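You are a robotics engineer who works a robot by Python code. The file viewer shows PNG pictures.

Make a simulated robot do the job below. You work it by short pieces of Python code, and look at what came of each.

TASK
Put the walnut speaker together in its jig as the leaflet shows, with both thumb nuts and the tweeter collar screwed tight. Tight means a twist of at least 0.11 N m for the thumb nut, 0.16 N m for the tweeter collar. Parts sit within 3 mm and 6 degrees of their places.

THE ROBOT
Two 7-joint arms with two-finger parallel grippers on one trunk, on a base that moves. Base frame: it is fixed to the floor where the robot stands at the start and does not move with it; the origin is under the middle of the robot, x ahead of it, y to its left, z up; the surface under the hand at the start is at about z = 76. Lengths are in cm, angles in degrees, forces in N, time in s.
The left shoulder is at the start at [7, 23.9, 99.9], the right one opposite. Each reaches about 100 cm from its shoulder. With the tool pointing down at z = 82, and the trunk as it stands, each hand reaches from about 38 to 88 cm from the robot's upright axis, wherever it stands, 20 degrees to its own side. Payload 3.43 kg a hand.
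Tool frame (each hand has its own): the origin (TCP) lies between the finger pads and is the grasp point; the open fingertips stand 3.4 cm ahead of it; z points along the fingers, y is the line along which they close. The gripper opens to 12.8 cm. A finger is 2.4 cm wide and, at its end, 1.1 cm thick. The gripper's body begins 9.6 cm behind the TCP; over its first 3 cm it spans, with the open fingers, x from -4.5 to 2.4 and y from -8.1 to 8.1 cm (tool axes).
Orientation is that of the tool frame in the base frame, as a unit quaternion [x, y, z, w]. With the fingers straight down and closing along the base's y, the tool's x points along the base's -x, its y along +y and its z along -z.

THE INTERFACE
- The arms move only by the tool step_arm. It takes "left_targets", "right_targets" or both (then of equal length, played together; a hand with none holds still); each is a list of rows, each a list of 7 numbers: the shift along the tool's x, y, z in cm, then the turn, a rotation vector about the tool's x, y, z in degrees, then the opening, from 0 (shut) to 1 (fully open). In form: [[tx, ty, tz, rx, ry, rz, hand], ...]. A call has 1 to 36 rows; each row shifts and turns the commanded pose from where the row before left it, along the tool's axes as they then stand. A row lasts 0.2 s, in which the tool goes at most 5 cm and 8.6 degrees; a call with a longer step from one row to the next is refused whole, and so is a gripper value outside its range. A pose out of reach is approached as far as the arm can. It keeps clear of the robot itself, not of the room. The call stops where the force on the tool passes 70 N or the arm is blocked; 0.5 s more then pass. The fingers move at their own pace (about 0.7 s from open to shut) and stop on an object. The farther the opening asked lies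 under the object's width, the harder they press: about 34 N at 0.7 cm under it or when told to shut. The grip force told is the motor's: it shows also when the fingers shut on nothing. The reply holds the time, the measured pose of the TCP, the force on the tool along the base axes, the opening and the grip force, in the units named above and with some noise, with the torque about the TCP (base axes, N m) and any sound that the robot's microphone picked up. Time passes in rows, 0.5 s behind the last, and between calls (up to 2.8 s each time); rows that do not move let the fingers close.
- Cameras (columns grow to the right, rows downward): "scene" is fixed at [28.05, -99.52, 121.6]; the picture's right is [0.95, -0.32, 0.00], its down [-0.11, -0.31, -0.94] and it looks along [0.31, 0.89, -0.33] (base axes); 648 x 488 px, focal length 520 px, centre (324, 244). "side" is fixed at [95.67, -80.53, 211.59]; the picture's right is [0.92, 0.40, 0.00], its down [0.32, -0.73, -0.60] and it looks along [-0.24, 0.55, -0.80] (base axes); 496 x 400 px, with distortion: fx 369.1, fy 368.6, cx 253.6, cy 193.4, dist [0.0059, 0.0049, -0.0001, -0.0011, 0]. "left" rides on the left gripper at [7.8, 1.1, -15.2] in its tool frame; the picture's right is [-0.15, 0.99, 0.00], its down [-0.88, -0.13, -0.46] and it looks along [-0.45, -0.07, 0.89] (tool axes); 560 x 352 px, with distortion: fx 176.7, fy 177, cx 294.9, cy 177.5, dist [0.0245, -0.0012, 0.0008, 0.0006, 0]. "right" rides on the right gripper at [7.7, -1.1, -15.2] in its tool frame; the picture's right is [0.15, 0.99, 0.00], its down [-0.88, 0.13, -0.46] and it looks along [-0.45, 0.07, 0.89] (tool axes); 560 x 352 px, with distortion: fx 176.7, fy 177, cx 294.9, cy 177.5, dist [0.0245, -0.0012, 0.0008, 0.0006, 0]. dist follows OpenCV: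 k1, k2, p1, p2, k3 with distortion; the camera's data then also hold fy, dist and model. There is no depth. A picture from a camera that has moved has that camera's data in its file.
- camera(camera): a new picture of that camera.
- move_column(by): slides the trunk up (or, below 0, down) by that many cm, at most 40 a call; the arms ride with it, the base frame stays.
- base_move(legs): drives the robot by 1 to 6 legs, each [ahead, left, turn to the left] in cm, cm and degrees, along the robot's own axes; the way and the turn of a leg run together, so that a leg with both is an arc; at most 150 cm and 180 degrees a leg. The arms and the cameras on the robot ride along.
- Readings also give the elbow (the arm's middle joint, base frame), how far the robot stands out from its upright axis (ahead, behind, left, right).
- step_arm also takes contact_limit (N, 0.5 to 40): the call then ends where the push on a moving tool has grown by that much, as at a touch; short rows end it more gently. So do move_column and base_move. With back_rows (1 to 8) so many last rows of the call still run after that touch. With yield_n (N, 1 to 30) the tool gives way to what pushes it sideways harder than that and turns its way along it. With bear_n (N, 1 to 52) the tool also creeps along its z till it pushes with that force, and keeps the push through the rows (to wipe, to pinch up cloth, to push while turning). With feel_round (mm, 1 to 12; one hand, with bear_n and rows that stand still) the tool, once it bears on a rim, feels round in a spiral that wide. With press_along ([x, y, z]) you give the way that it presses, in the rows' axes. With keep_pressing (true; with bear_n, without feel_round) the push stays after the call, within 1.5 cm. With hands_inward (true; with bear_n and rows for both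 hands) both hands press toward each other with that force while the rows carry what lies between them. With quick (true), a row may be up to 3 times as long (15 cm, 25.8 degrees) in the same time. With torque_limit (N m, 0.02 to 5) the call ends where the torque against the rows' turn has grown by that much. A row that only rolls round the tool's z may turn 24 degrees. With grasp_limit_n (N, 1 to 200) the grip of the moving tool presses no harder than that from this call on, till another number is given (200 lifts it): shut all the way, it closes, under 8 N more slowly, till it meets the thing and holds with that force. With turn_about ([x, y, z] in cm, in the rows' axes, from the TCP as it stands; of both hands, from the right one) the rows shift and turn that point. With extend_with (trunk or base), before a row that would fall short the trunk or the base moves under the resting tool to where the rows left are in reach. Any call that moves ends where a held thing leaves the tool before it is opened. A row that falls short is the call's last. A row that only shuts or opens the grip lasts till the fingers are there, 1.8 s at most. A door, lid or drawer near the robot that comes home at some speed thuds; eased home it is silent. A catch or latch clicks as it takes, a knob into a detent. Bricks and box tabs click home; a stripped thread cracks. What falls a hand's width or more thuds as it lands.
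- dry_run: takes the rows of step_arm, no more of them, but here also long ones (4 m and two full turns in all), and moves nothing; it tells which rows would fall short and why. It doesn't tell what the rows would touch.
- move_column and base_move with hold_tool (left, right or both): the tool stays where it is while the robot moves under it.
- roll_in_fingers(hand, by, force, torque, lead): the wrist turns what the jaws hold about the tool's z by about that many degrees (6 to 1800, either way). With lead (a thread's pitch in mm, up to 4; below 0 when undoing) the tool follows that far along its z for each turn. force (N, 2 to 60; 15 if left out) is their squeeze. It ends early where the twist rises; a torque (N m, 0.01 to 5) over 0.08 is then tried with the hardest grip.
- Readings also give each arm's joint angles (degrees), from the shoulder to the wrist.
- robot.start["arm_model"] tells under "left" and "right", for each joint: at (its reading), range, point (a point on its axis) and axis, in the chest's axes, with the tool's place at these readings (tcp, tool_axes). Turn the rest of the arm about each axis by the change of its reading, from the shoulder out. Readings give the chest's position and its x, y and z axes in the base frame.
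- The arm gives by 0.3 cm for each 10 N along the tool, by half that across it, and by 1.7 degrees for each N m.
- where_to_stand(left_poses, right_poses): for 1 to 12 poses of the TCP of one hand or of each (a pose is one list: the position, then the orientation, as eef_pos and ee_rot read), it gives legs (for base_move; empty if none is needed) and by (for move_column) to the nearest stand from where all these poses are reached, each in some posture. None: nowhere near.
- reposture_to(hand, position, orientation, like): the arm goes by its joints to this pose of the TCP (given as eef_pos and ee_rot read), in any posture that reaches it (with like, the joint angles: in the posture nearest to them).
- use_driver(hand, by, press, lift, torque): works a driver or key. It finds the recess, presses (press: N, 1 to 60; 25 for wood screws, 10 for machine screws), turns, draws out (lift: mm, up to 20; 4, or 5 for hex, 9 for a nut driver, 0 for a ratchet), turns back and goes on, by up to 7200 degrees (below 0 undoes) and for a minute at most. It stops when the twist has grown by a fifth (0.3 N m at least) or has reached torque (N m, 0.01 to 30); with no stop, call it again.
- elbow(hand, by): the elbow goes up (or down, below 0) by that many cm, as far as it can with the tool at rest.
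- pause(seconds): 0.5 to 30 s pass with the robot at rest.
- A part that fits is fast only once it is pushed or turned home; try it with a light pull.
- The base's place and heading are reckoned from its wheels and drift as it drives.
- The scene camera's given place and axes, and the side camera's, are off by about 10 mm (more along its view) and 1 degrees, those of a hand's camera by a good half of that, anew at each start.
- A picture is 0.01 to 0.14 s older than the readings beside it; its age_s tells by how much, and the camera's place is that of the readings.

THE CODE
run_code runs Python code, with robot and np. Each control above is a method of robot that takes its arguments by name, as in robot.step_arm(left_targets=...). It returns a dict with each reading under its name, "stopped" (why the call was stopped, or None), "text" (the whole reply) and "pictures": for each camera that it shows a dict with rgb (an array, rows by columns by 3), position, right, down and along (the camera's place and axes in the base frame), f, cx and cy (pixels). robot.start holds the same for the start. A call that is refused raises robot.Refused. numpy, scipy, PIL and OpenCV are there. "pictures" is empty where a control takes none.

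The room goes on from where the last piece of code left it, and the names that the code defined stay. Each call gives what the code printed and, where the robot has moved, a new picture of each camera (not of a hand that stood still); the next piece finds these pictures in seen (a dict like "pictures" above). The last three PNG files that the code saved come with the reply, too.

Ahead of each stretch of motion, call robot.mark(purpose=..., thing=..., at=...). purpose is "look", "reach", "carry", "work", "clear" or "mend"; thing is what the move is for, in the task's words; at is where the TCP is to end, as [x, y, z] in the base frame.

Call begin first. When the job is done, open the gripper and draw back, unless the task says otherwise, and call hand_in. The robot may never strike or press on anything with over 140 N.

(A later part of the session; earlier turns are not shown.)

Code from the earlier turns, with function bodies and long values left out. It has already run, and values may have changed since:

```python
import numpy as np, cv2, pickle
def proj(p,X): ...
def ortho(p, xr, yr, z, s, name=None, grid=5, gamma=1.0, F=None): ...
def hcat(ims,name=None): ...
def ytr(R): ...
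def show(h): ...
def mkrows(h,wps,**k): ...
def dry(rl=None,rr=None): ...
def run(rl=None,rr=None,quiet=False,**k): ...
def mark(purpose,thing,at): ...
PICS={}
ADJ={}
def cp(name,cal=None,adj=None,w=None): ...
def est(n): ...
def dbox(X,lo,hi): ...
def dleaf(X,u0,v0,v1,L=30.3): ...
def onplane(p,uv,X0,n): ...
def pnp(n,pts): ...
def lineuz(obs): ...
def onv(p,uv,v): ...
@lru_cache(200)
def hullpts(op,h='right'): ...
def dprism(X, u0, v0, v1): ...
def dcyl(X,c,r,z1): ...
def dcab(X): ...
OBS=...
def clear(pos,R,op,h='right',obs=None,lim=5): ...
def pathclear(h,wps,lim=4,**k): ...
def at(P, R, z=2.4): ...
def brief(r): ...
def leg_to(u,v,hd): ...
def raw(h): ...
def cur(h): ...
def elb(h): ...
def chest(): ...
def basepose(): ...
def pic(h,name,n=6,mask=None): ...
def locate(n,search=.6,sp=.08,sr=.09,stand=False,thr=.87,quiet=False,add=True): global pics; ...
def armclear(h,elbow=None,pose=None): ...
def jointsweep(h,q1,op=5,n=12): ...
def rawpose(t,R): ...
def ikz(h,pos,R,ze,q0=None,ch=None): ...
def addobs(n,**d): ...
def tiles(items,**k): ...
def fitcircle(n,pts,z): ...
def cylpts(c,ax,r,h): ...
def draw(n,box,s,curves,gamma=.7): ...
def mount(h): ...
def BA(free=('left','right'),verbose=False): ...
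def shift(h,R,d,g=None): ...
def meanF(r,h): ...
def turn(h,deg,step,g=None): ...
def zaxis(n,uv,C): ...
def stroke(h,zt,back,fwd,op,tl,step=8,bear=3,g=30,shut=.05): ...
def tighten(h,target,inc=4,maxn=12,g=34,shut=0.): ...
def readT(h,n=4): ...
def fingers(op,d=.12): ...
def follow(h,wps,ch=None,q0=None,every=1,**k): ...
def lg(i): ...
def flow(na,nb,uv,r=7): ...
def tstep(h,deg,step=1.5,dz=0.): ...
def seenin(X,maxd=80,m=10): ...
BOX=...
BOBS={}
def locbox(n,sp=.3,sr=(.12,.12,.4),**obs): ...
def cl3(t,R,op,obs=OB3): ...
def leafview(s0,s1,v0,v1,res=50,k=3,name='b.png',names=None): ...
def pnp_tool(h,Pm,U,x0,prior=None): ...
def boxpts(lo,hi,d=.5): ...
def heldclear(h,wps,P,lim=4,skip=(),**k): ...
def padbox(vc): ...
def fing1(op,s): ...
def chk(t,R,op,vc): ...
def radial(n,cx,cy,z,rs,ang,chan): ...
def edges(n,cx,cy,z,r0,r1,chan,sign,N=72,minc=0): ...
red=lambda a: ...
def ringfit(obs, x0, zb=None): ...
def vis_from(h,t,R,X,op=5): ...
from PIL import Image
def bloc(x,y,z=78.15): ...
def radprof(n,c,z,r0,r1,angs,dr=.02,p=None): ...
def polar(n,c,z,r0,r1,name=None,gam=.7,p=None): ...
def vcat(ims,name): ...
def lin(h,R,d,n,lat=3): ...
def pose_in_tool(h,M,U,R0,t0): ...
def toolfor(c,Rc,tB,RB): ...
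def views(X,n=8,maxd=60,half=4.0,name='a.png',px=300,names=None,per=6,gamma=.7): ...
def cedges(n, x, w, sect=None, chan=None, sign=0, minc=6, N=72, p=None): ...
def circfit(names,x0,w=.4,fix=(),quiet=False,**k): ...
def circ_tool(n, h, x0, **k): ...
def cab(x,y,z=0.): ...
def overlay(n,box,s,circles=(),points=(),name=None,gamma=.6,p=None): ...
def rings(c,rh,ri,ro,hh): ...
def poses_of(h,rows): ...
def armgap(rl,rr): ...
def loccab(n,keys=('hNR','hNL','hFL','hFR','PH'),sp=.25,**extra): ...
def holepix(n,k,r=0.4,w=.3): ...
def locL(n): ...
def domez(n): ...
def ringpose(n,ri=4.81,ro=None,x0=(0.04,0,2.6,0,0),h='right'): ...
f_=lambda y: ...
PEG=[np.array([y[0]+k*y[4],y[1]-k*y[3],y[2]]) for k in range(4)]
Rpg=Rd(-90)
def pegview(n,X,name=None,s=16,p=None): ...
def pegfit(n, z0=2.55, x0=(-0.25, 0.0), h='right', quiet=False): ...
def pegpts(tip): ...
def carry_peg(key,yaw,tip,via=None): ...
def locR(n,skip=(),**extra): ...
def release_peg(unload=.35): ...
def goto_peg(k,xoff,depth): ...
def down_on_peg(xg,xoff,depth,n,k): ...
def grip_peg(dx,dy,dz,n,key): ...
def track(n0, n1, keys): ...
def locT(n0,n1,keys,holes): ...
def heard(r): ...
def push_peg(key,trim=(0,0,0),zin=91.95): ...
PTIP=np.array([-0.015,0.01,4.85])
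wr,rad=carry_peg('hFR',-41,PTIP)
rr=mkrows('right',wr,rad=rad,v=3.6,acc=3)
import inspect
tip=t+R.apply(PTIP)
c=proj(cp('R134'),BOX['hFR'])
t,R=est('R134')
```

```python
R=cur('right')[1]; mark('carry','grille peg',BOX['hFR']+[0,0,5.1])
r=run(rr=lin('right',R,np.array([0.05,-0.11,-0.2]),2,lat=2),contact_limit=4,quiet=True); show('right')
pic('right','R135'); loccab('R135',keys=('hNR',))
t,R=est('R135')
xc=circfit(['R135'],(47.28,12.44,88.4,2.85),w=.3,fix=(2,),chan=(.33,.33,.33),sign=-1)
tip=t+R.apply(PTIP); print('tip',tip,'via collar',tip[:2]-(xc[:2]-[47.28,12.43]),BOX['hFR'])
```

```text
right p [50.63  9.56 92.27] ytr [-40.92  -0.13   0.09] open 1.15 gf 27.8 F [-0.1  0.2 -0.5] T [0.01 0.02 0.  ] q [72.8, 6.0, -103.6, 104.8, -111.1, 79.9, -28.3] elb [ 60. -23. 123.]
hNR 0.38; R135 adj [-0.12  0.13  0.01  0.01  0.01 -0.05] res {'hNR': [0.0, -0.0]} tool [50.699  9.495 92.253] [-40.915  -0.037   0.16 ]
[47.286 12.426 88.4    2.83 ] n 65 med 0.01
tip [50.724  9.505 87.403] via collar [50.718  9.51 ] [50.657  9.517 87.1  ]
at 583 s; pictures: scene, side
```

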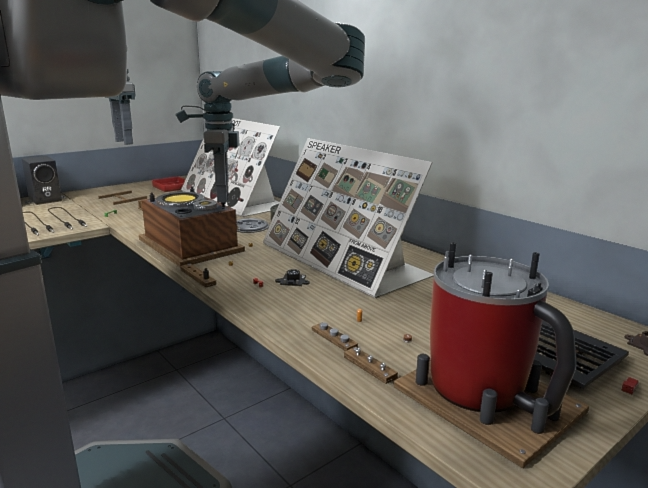

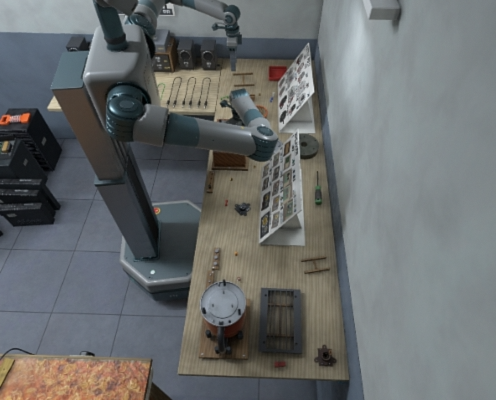

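```python
h1=push_peg('hFR',trim=(-0.04,0.0,0),zin=91.8)
```

```text
>> None ["right joints allow a turn about the tool's z of: [220.0, -150.0]"]
right p [50.67  9.53 91.7 ] ytr [-40.92  -0.15   0.21] open 1.15 gf 27.7 F [ 0.6 -0.4  6.2] T [ 0.03 -0.01  0.  ] q [72.3, 6.0, -103.9, 104.5, -111.7, 79.5, -28.4] elb [ 59. -23. 123.]
>> None ["right joints allow a turn about the tool's z of: [230.0, -150.0]", 'heard: snap']
right p [50.63  9.57 91.09] ytr [-40.92  -0.06   0.34] open 1.15 gf 28.4 F [ 0.8 -1.4 15.5] T [-0.06 -0.03 -0.02] q [71.8, 5.9, -104.3, 103.9, -112.2, 79.1, -28.6] elb [ 59. -23. 122.]
heard ['heard: snap']
at 586 s; pictures: scene, right, side
```

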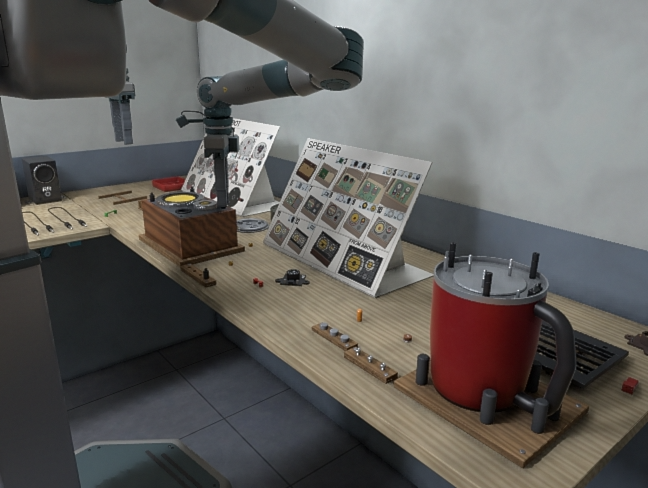

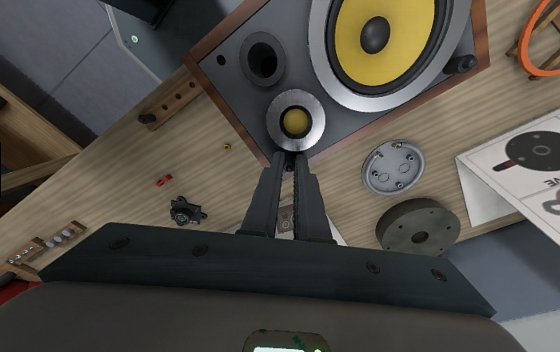

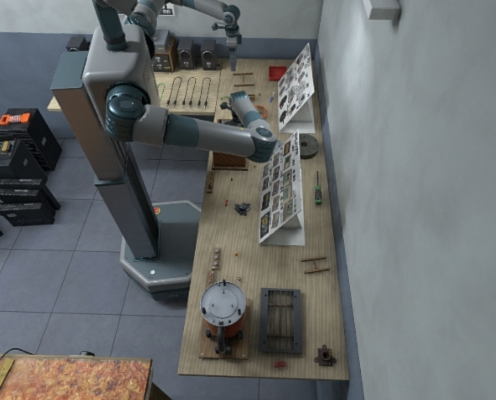

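```python
release_peg(); print(ytr(Rpg),PEG[3])
P_=goto_peg(3,0,0.95)
pic('right','R136'); locate('R136',sp=.15); t,R=est('R136')
xg,pp=pegfit('R136',z0=t[2]-78.92,x0=R.inv().apply(PEG[3]-t)[:2]); pegview('R136',xg[:3],name='a.png',p=pp)
```

```text
>> None ["right joints allow a turn about the tool's z of: [220.0, -150.0]"]
right p [50.59  9.6  93.38] ytr [-40.92  -0.06   0.34] open 2.29 gf 0.0 F [-0.7 -0.6  0.6] T [ 0.01 -0.02  0.  ] q [73.6, 6.2, -102.9, 106.0, -110.3, 80.7, -27.7] elb [ 59. -23. 124.]
[]
[-90.  -0.   0.] [36.802 -6.684 78.931]
{'cab': (3.3, 'finger', [50.0, 9.0, 94.0])}
>> None ["right joints allow a turn about the tool's z of: [180.0, -240.0]"]
right p [36.98 -6.81 83.57] ytr [-90.2    0.03  -0.25] open 2.29 gf 0.0 F [ 0.6 -0.4  1.6] T [-0.01  0.02  0.02] q [54.3, 23.2, -111.4, 128.8, -137.6, 86.4, 31.9] elb [ 53. -37. 112.]
R136 14 pts, med px 0.76 adj [-0.049  0.028 -0.023  0.059  0.013 -0.056] tool [37.138 -6.88  83.504] [-90.119   0.152  -0.17 ] 
R136 peg in tool [ 0.274 -0.231  4.584  0.632] 26 0.02
at 590 s; pictures: scene, right, side, a.png
```

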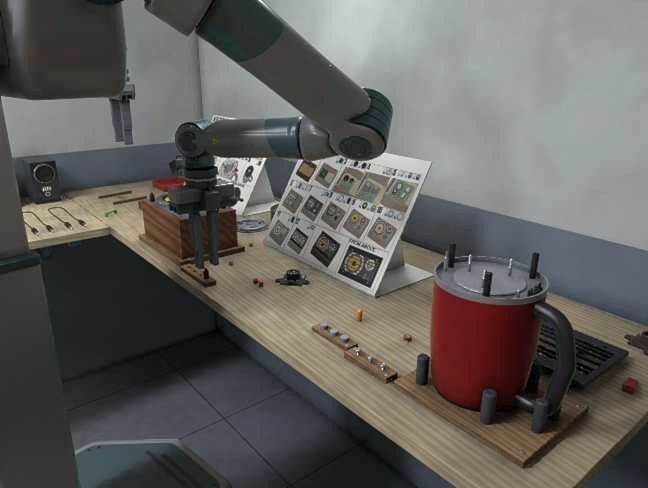

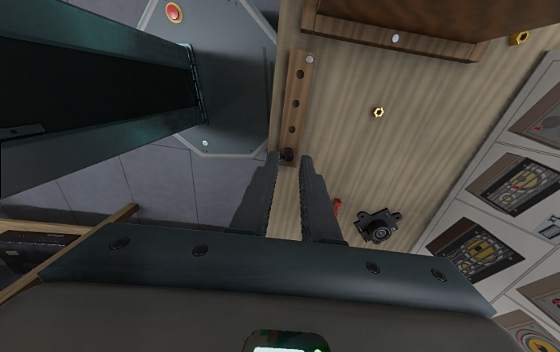

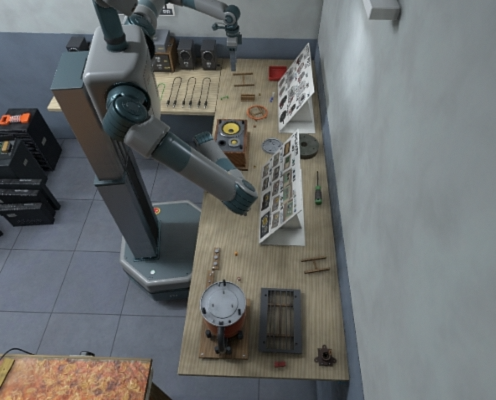

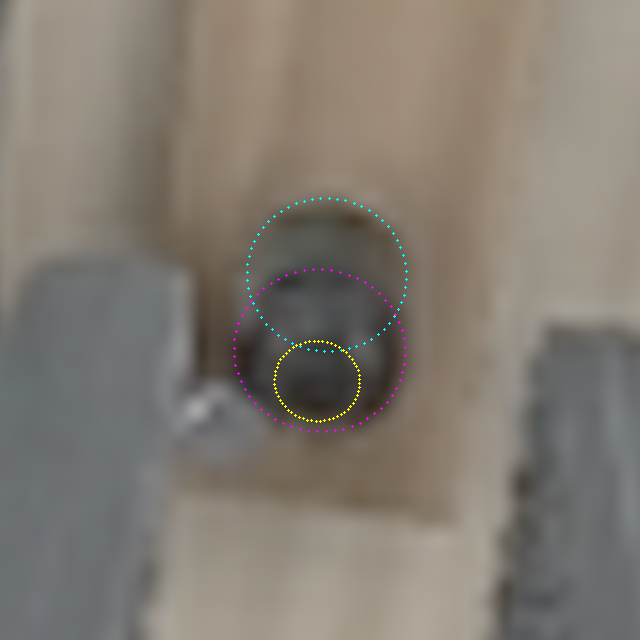

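```python
xg=down_on_peg(xg,0,0.95,'R137',3); print(xg)
```

```text
right p [36.8  -6.58 81.34] ytr [-90.2    0.03  -0.25] open 2.29 gf 0.0 F [-0.7  0.3 -0.7] T [-0.01  0.01 -0.01] q [52.6, 22.8, -112.2, 126.1, -139.5, 84.8, 31.0] elb [ 52. -36. 111.]
R137 8 pts, med px 1.04 adj [-0.095 -0.011 -0.012  0.08   0.018 -0.078] tool [36.675 -6.69  81.55 ] [-90.012   0.172  -0.116] 
R137 peg in tool [0.025 0.096 2.63  0.618] 27 0.019
[0.025 0.096 2.63  0.618]
at 591 s; pictures: scene, right, side, a.png
```

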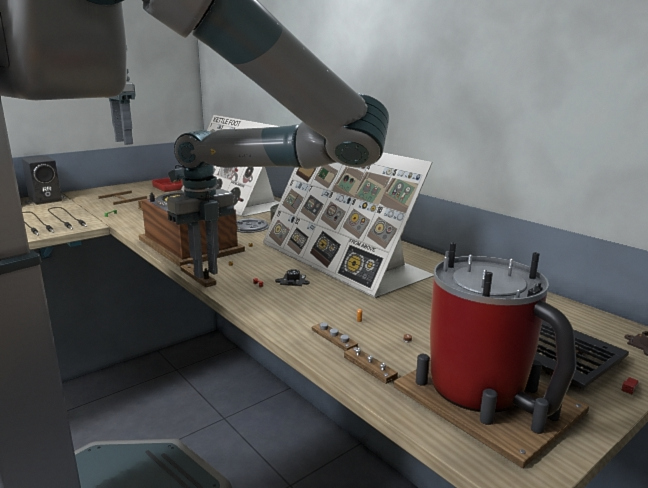

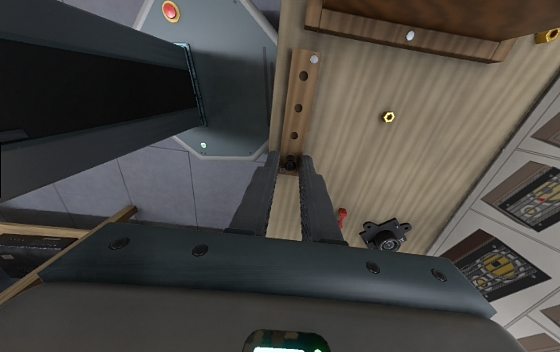

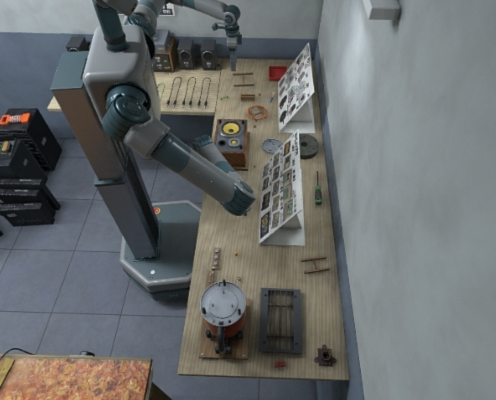

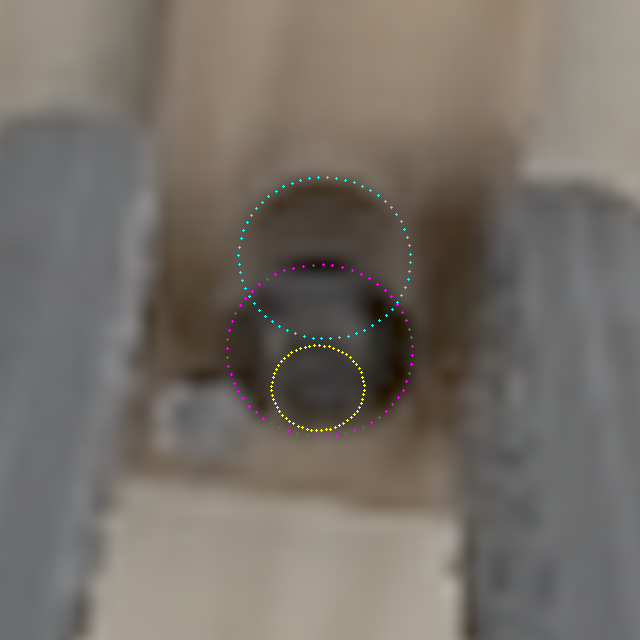

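```python
xg=grip_peg(0.0,0.07,0.08,'R138','hNR'); print(xg)
```

```text
right p [36.78 -6.67 81.46] ytr [-90.2    0.13  -0.19] open 1.17 gf 27.7 F [ 1.9 -1.2  1.7] T [-0.01 -0.03  0.04] q [52.6, 22.7, -112.2, 125.9, -139.4, 84.7, 30.9] elb [ 52. -36. 111.]
R138 9 pts, med px 0.47 adj [-0.108 -0.029  0.063  0.018  0.013 -0.031] tool [36.752 -6.671 81.456] [-90.049   0.278  -0.264] 
R138 peg in tool [0.009 0.012 2.536 0.609] 26 0.018
>> None ["right joints allow a turn about the tool's z of: [180.0, -240.0]"]
right p [36.72 -6.62 83.92] ytr [-90.2    0.19  -0.28] open 1.16 gf 27.5 F [-0.6  0.4 -0.2] T [ 0.03  0.01 -0.01] q [54.0, 22.8, -110.8, 129.3, -137.3, 87.4, 32.2] elb [ 53. -36. 112.]
R138b peg in tool [-0.009  0.007  2.536  0.598] 26 0.013
[-0.     0.009  2.536  0.604]
at 593 s; pictures: scene, right, side, a.png
```

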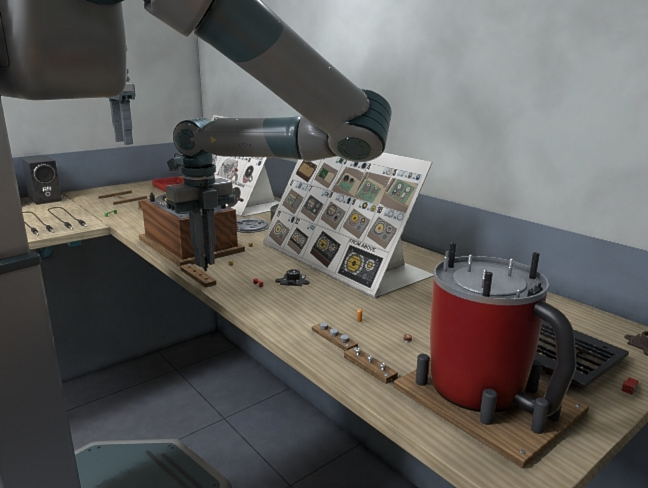

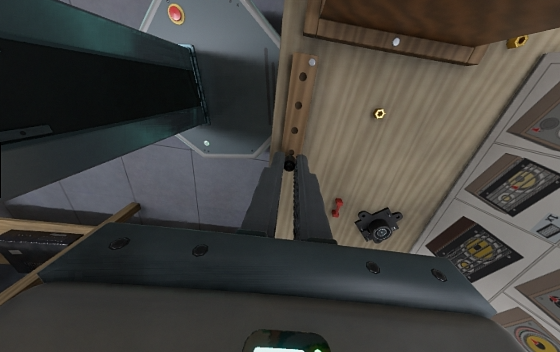

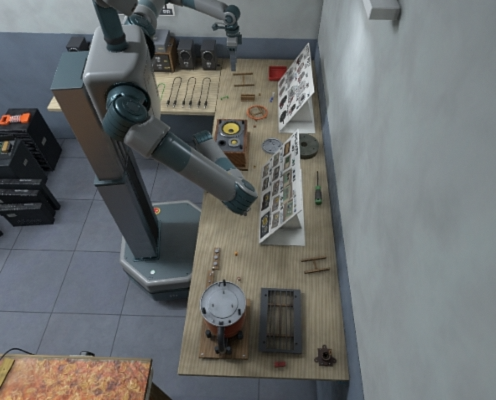

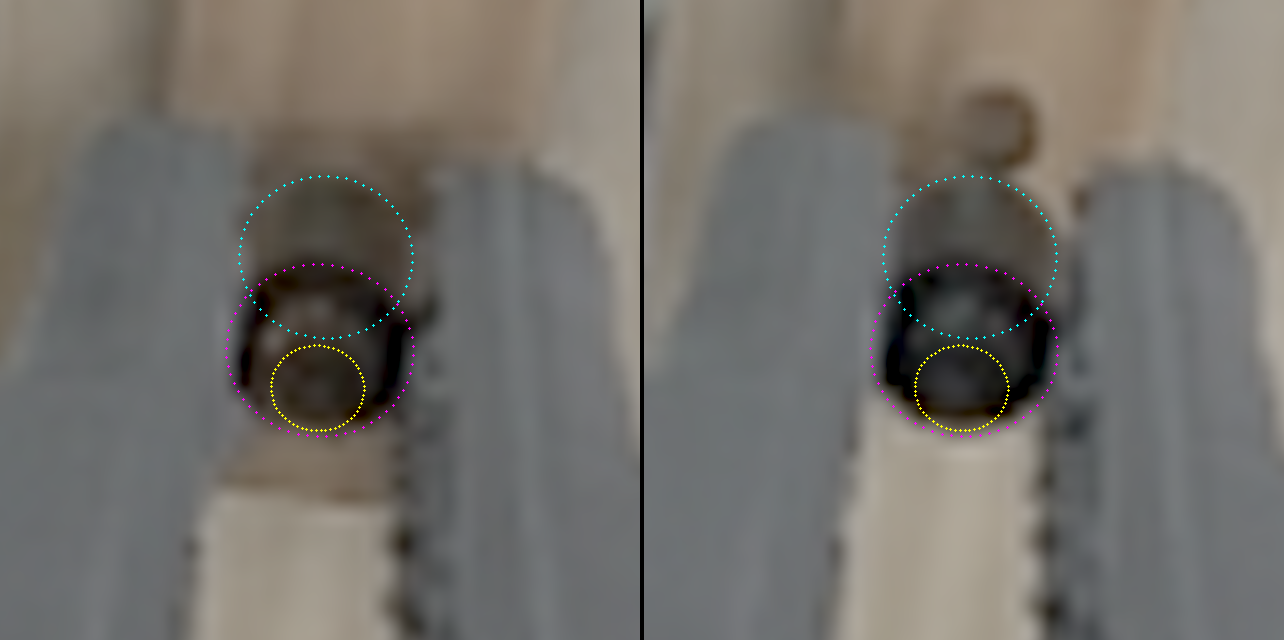

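```python
PTIP=np.array([0.0,0.01,4.93])
wr,rad=carry_peg('hNR',-90,PTIP); rr=mkrows('right',wr,rad=rad,v=3.6,acc=3); print(len(rr)); print(dry(None,rr)); print(armgap(None,rr))
```

```text
{'cab': (2.1, 'finger', [39.0, 10.0, 93.0])} {'table': (3.7, [37.0, -7.0, 85.0]), 'cab': (0.7, [39.0, 10.0, 93.0])}
11
11 rows: every row is in reach
None
Traceback (most recent call last):
  File "code315", line 2, in <module>
    wr,rad=carry_peg('hNR',-90,PTIP); rr=mkrows('right',wr,rad=rad,v=3.6,acc=3); print(len(rr)); print(dry(None,rr)); print(armgap(None,rr))
                                                                                                                            ~~~~~~^^^^^^^^^
  File "code228", line 9, in armgap
    PL=poses_of('left',rl); PR=poses_of('right',rr); n=max(len(PL),len(PR)); PL+=[PL[-1]]*(n-len(PL)); PR+=[PR[-1]]*(n-len(PR))
  File "code228", line 5, in poses_of
    for r_w in rows:
               ^^^^
TypeError: 'NoneType' object is not iterable
at 593 s; pictures: scene, side
```

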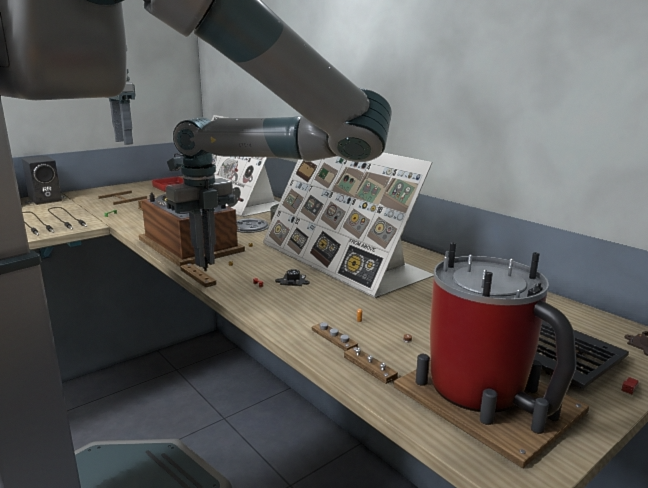

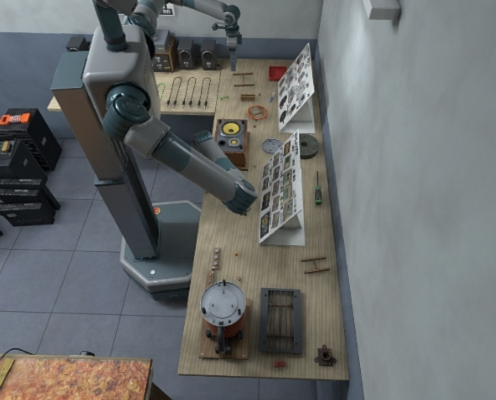

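```python
r=run(rr=rr)
pic('right','R139'); loccab('R139',keys=('hNR',)) if False else None
n='R139'; BOBS[n]={}; ADJ[n]=np.zeros(6)
t,R=est(n); print('nominal tool',t,'tip',t+R.apply(PTIP))
xc=circfit([n],(47.28,12.44,88.4,2.85),w=.5,fix=(2,),chan=(.33,.33,.33),sign=-1)
xp=circfit([n],(41.49,12.64,87.3,1.3),w=.5,fix=(2,),chan=(.33,.33,.33),sign=1)
overlay(n,(200,20,490,185),5,[xc,xp,(45.15,22.0,87.97,6.08),(*BOX['hNR'],.4),(*BOX['hFR'],.62)],points=[BOX[k] for k in BOX if k.startswith('box')],name='a.png')
```

```text
>> None ["right joints allow a turn about the tool's z of: [150.0, -230.0]"]
right p [39.52  9.67 92.62] ytr [-90.04  -0.     0.  ] open 1.16 gf 27.3 F [ 0.3  0.3 -0.1] T [-0.02  0.01  0.01] q [62.0, 1.9, -99.2, 116.7, -119.6, 94.0, 34.2] elb [ 56. -20. 116.]
nominal tool [39.443  9.634 92.693] tip [39.449  9.619 87.763]
[47.354 12.417 88.4    2.844] n 72 med 0.01
[41.548 12.619 87.3    1.298] n 72 med 0.01
at 596 s; pictures: scene, right, side, a.png
```

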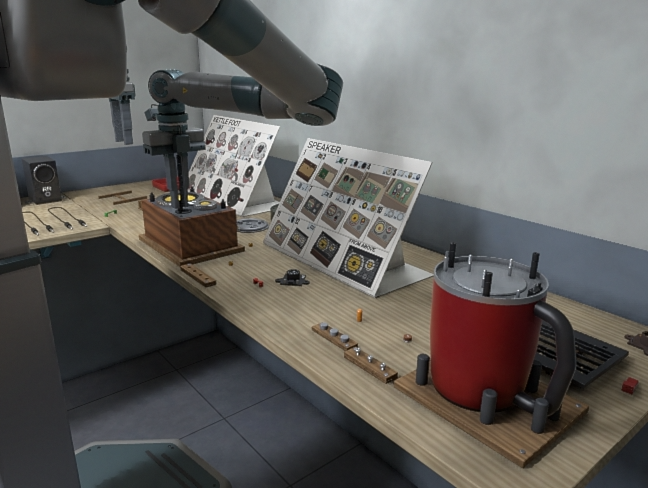

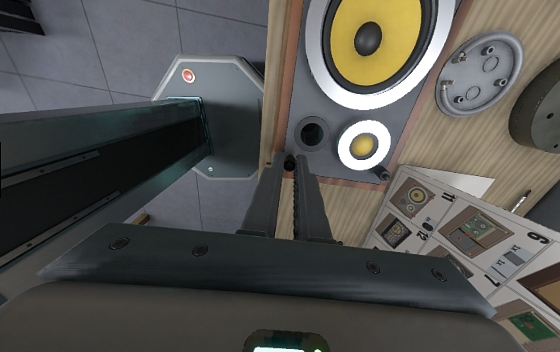

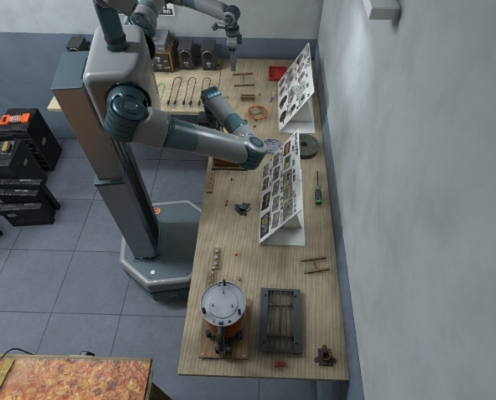

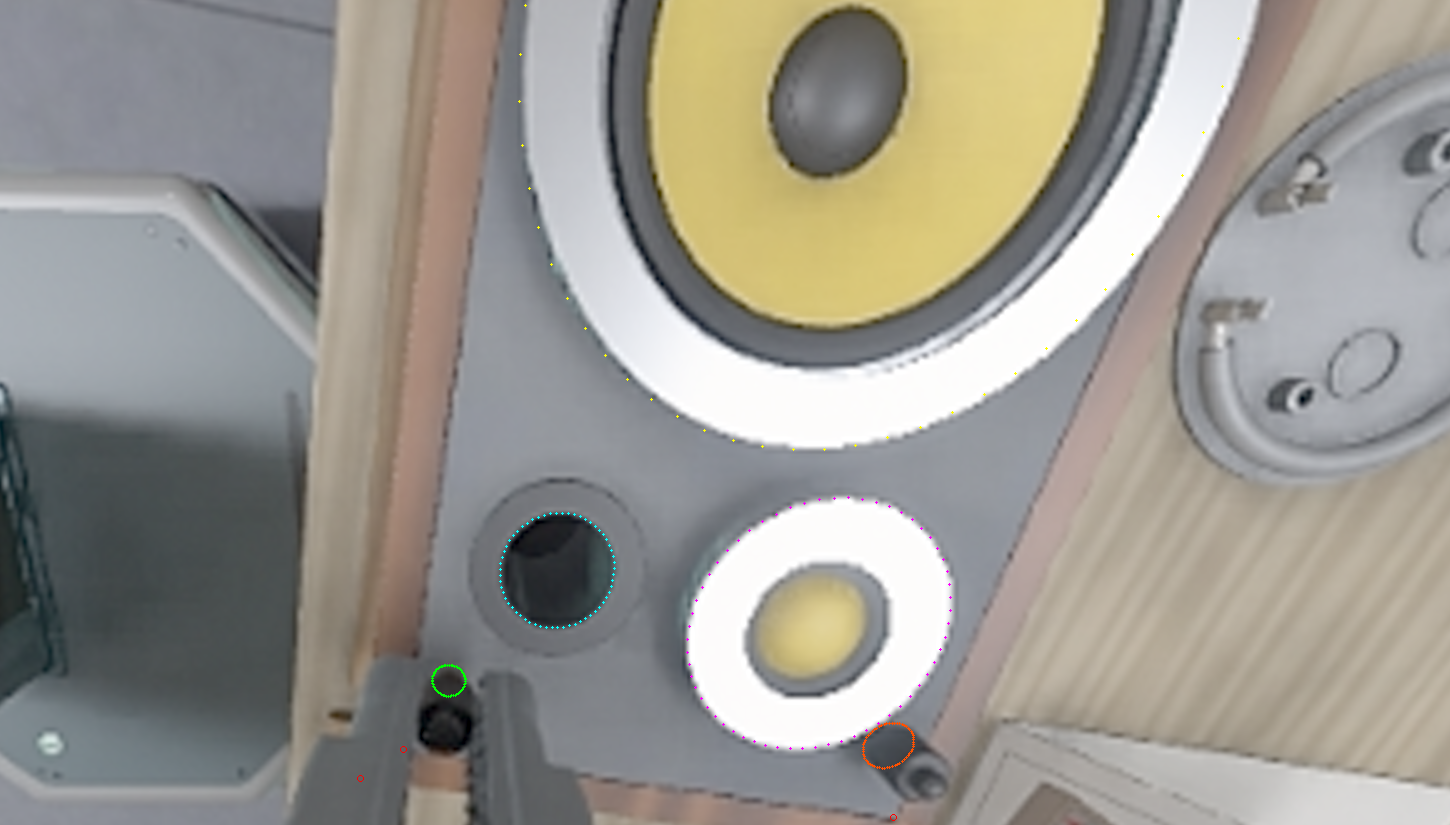

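```python
R=cur('right')[1]
r=run(rr=lin('right',R,np.array([0.075,-0.04,-0.38]),2,lat=2),contact_limit=4,quiet=True); show('right')
n='R140'; pic('right',n); ADJ[n]=np.zeros(6); t,R=est(n); tip=t+R.apply(PTIP)
xc=circfit([n],(47.28,12.44,88.4,2.85),w=.5,fix=(2,),chan=(.33,.33,.33),sign=-1)
xp=circfit([n],(41.49,12.64,87.3,1.3),w=.5,fix=(2,),chan=(.33,.33,.33),sign=1)
print('tip',tip,'in cab via port',tip[:2]-(xp[:2]-[41.49,12.64]),'via collar',tip[:2]-(xc[:2]-[47.28,12.43]),BOX['hNR'])
```

```text
right p [39.45  9.56 92.22] ytr [-90.04  -0.     0.  ] open 1.16 gf 27.9 F [ 0.   0.  -0.4] T [-0.01  0.    0.01] q [61.8, 2.1, -99.5, 116.5, -120.0, 93.7, 34.0] elb [ 56. -20. 115.]
[47.512 12.32  88.4    2.852] n 72 med 0.011
[41.694 12.541 87.3    1.298] n 72 med 0.009
tip [39.607  9.469 87.454] in cab via port [39.402  9.568] via collar [39.375  9.579] [39.477  9.593 87.1  ]
at 597 s; pictures: scene, right, side
```

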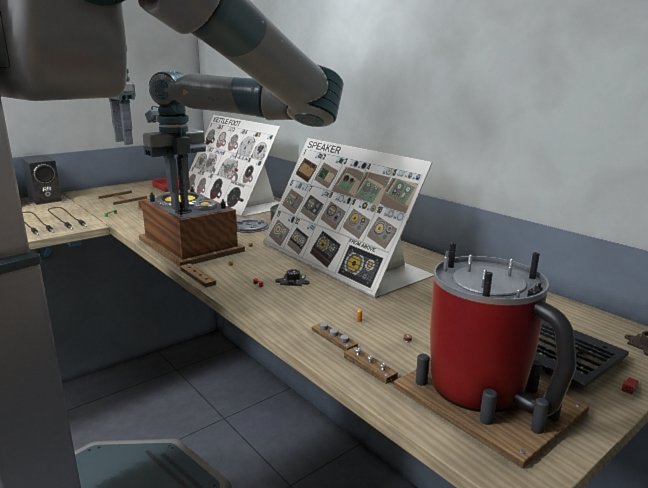

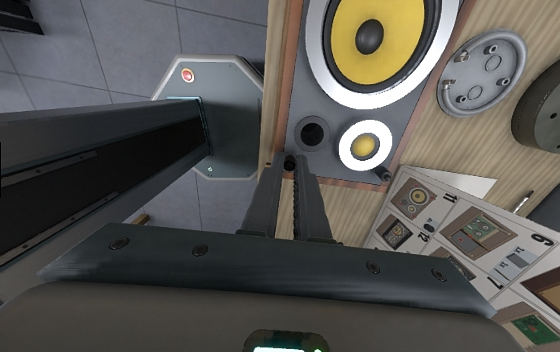

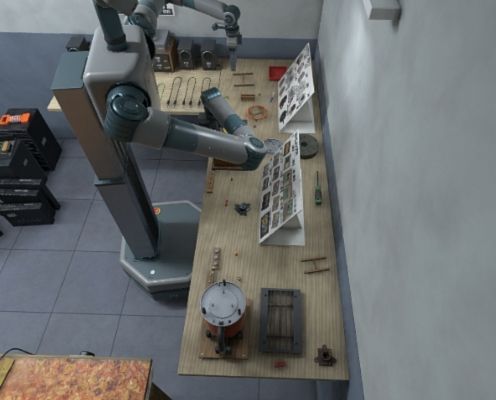

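```python
h1=push_peg('hNR',trim=(0.06,0.0,0),zin=91.88)
```

```text
>> None ["right joints allow a turn about the tool's z of: [150.0, -230.0]"]
right p [39.56  9.58 91.64] ytr [-90.04   0.13  -0.19] open 1.16 gf 27.3 F [-1.2 -0.3  4.9] T [0.   0.03 0.02] q [61.4, 2.2, -99.8, 115.9, -120.3, 93.2, 33.4] elb [ 55. -20. 115.]
>> None ["right joints allow a turn about the tool's z of: [160.0, -230.0]", 'heard: snap']
right p [39.46  9.53 91.11] ytr [-90.2    0.32  -0.06] open 1.16 gf 27.7 F [-0.1 -2.6 15.7] T [-0.1   0.02  0.  ] q [61.0, 2.1, -100.3, 115.2, -121.0, 92.9, 33.2] elb [ 56. -21. 115.]
heard ['heard: snap']
at 600 s; pictures: scene, right, side
```

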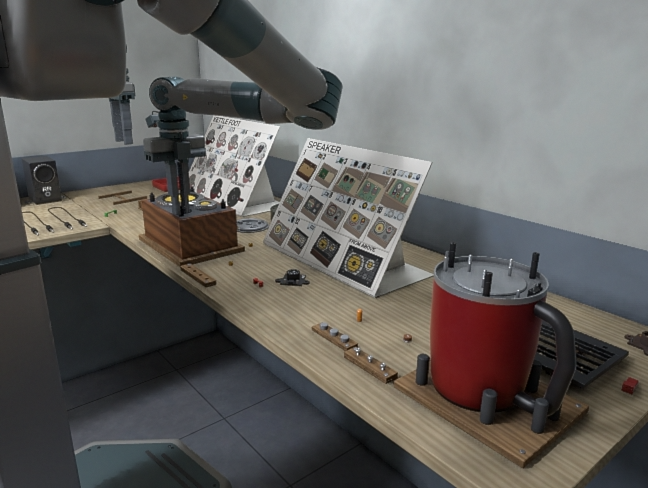

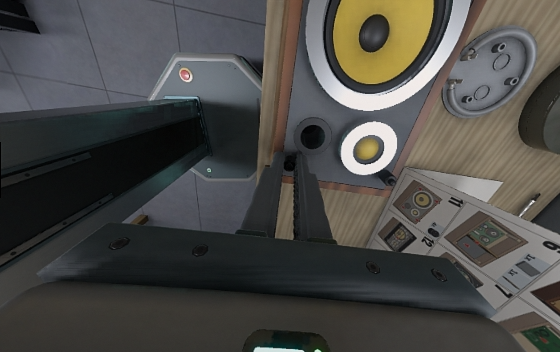

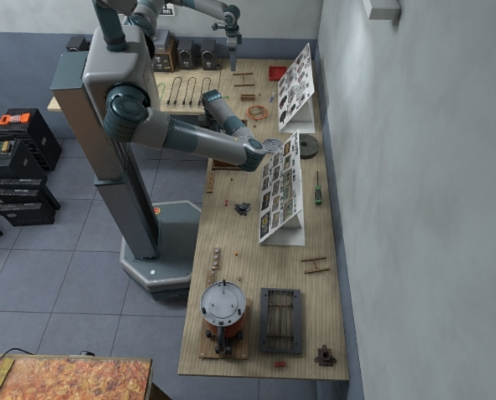

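```python
release_peg()
pic('right','R141')
G0=np.array([68,-68,78.])
print(seenin(G0))
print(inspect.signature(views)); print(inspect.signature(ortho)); print(OBS['grille'] if isinstance(OBS,dict) else OBS)
views(G0,n=12,half=70,name='a.png')
```

```text
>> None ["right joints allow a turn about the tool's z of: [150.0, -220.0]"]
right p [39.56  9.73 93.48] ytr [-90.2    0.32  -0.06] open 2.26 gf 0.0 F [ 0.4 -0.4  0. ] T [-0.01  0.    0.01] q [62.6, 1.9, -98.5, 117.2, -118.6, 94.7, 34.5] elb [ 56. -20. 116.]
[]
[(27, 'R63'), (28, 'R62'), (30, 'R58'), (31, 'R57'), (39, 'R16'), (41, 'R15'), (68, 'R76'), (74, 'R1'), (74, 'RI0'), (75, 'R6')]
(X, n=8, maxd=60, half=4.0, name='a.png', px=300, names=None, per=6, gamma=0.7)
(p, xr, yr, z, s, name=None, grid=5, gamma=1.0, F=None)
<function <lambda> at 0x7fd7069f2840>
at 601 s; pictures: scene, right, side, a.png
```

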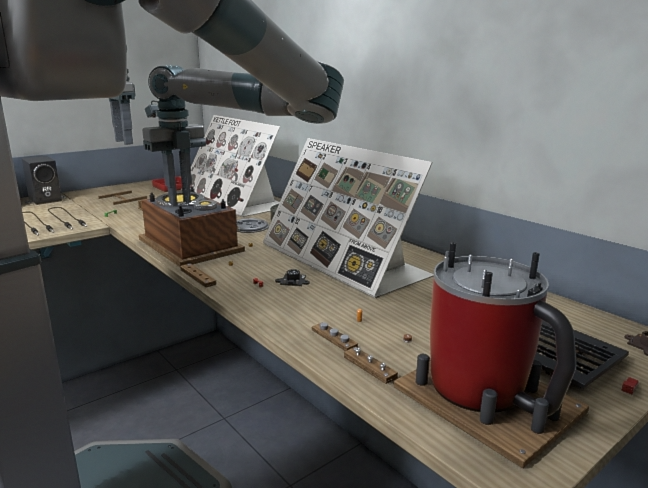

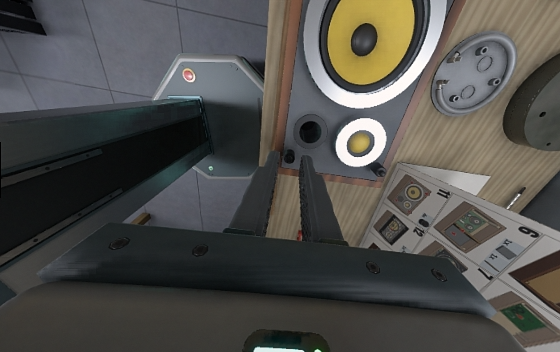

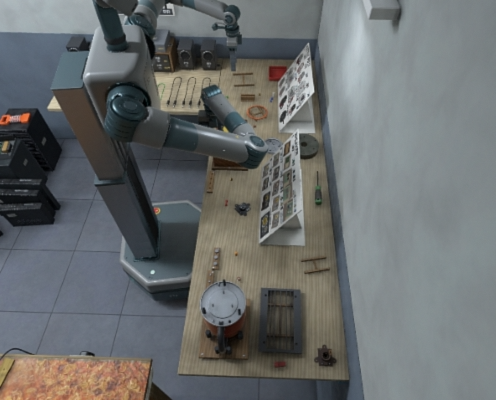

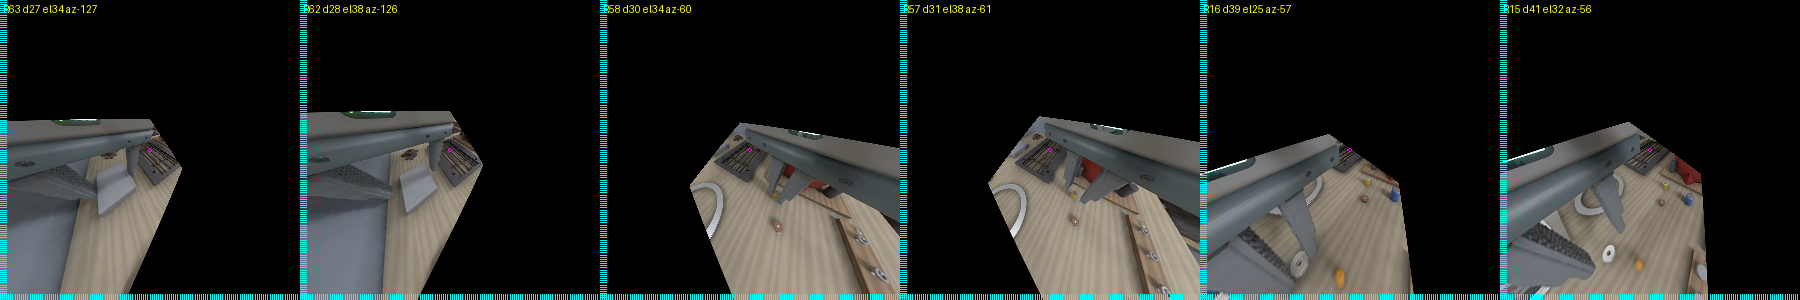

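```python
print([k for k in PICS if not k[0] in 'RL'])
print([(d,n) for d,n in seenin(G0,)] )
def bigcrop(n,X,half=60,s=5,gamma=.55):
    c=proj(cp(n),np.array(X,float)); return overlay(n,(c[0]-half,c[1]-half*.8,c[0]+half,c[1]+half*.8),s,gamma=gamma)
ims=[bigcrop(n,G0) for n in ('R63','R62','R58')]
hcat(ims,'a.png')
ims=[bigcrop(n,G0) for n in ('R57','R15','R76')]
hcat(ims,'b.png')
sd=robot.camera(camera='side')['pictures']['side']; sc=robot.camera(camera='scene')['pictures']['scene']
a=Image.fromarray(((sd['rgb']/255.)**.6*255).astype(np.uint8)).crop((240,270,340,380)).resize((800,880),Image.BICUBIC)
b=Image.fromarray(((sc['rgb']/255.)**.5*255).astype(np.uint8)).crop((520,300,648,420)).resize((940,880),Image.BICUBIC)
hcat([a,b],'c.png')
```

```text
['SC0', 'SI0', 'SI1', 'SC1', 'SC2', 'SI2', 'SC3', 'SC4', 'SI4', 'SI5', 'SC5', 'SC6', 'SC7', 'SC8']
[(27, 'R63'), (28, 'R62'), (30, 'R58'), (31, 'R57'), (39, 'R16'), (41, 'R15'), (68, 'R76'), (74, 'R1'), (74, 'RI0'), (75, 'R6')]
at 601 s; pictures: a.png, b.png, c.png
```

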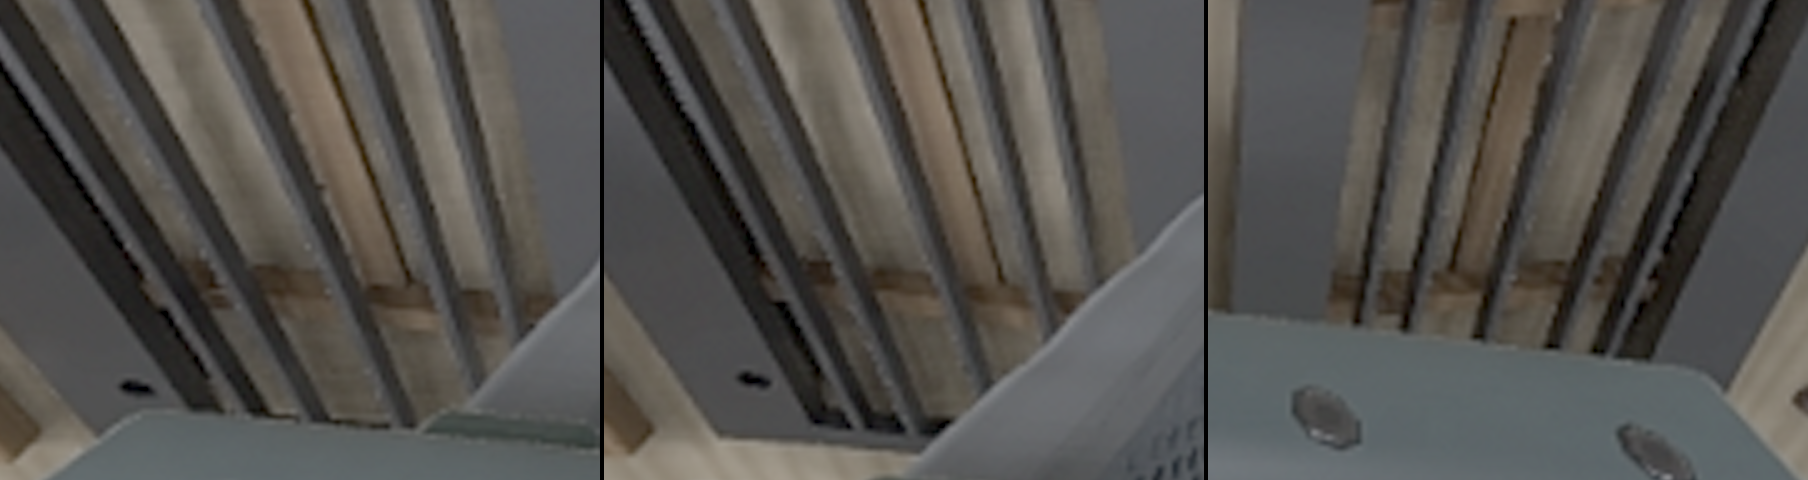

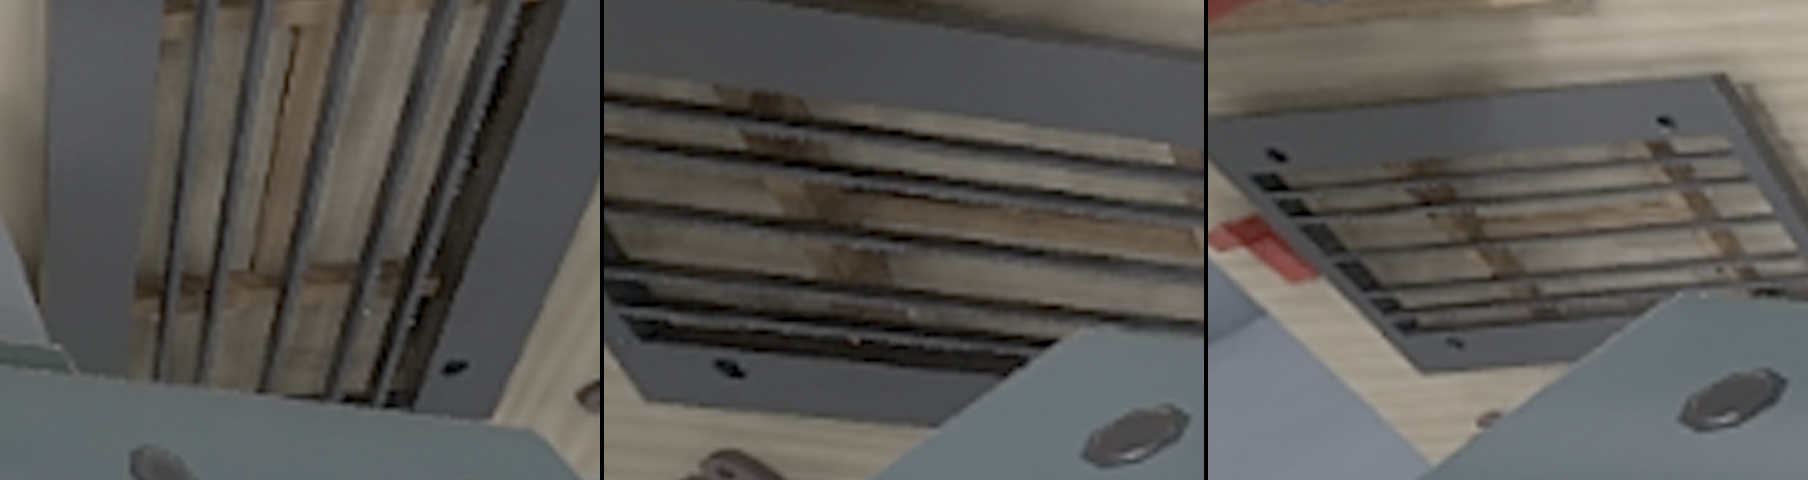

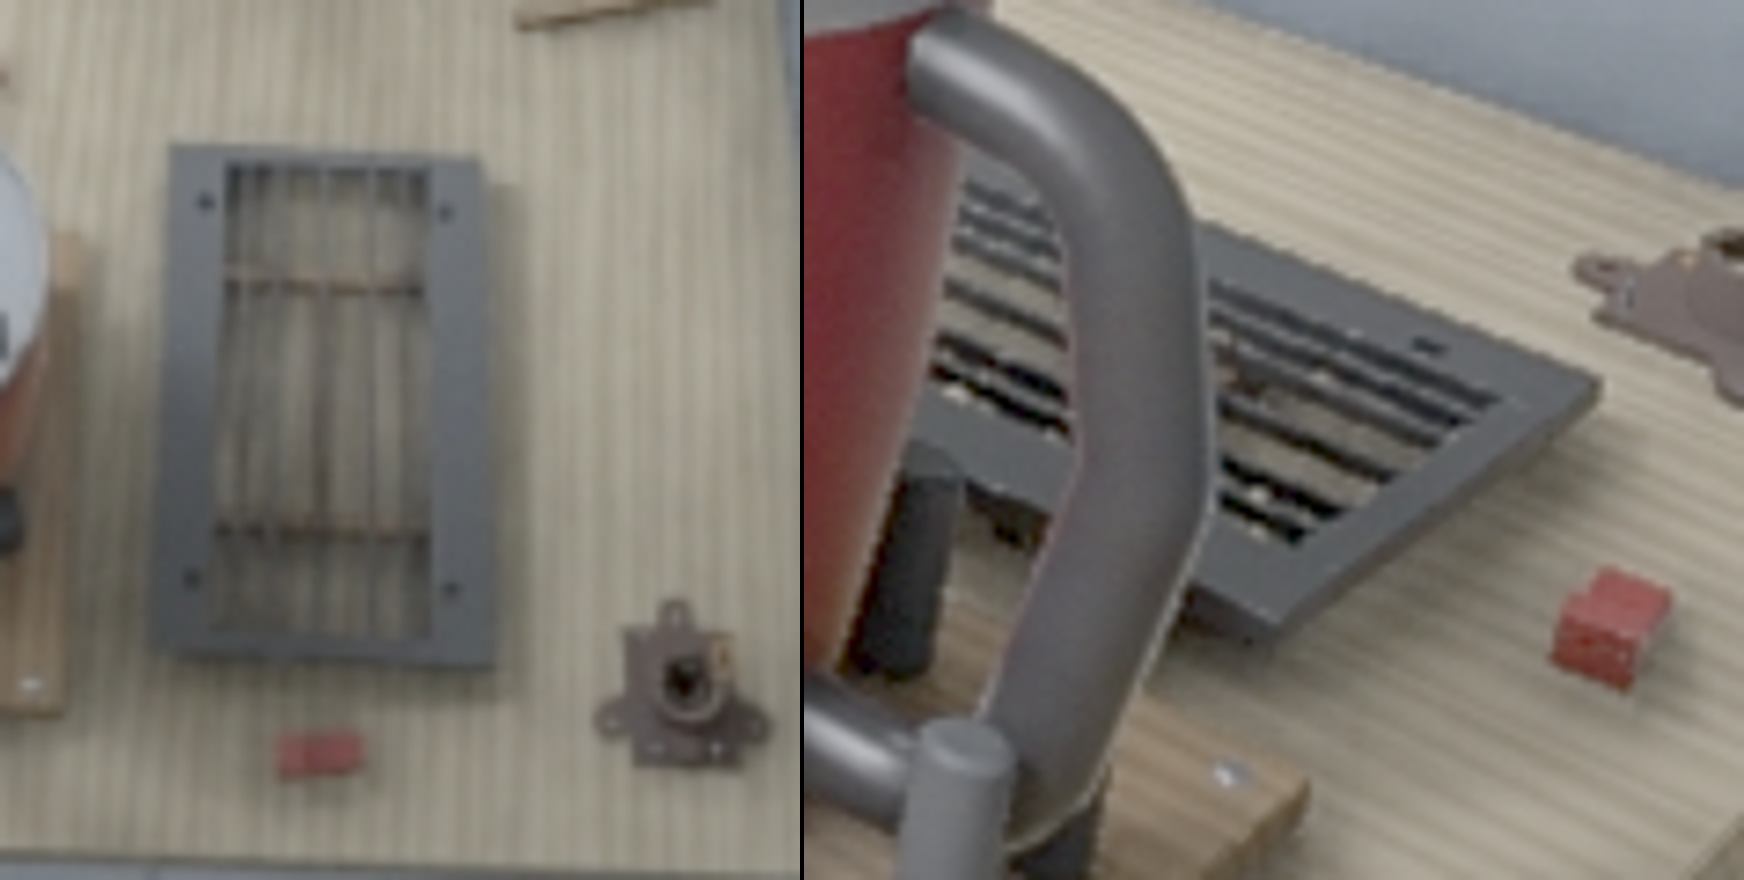

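```python
def full(n,box=(0,0,560,352),s=3,g=.6):
    return overlay(n,box,s,gamma=g)
for n in ('R63','R62','R58','R57','R15','R16','R76'): print(n,proj(cp(n),G0).round(0),est(n)[0].round(1),ytr(est(n)[1]).round(0),n in ADJ)
full('R62',(0,0,280,300),4).save('a.png'); full('R57',(300,0,560,300),4).save('b.png'); full('R15',(0,0,560,300),3).save('c.png')
```

```text
R63 [140. 188.] [ 83.5 -61.2  80.5] [-87.  15.   5.] False
R62 [152. 172.] [ 83.5 -61.2  83.2] [-87.  15.   5.] False
R58 [409. 232.] [ 53.8 -55.2  80.7] [-108.    5.    0.] False
R57 [400. 220.] [ 53.9 -55.   83.2] [-108.    5.   -0.] False
R15 [ 73. 204.] [ 55.7 -38.6  84.7] [ 0.  0. -0.] True
R16 [ 11. 228.] [ 56.1 -38.1  79.5] [0. 0. 0.] True
R76 [ 74. 211.] [ 55.  -15.2  98. ] [-15.   0.   0.] True
at 601 s; pictures: a.png, b.png, c.png
```

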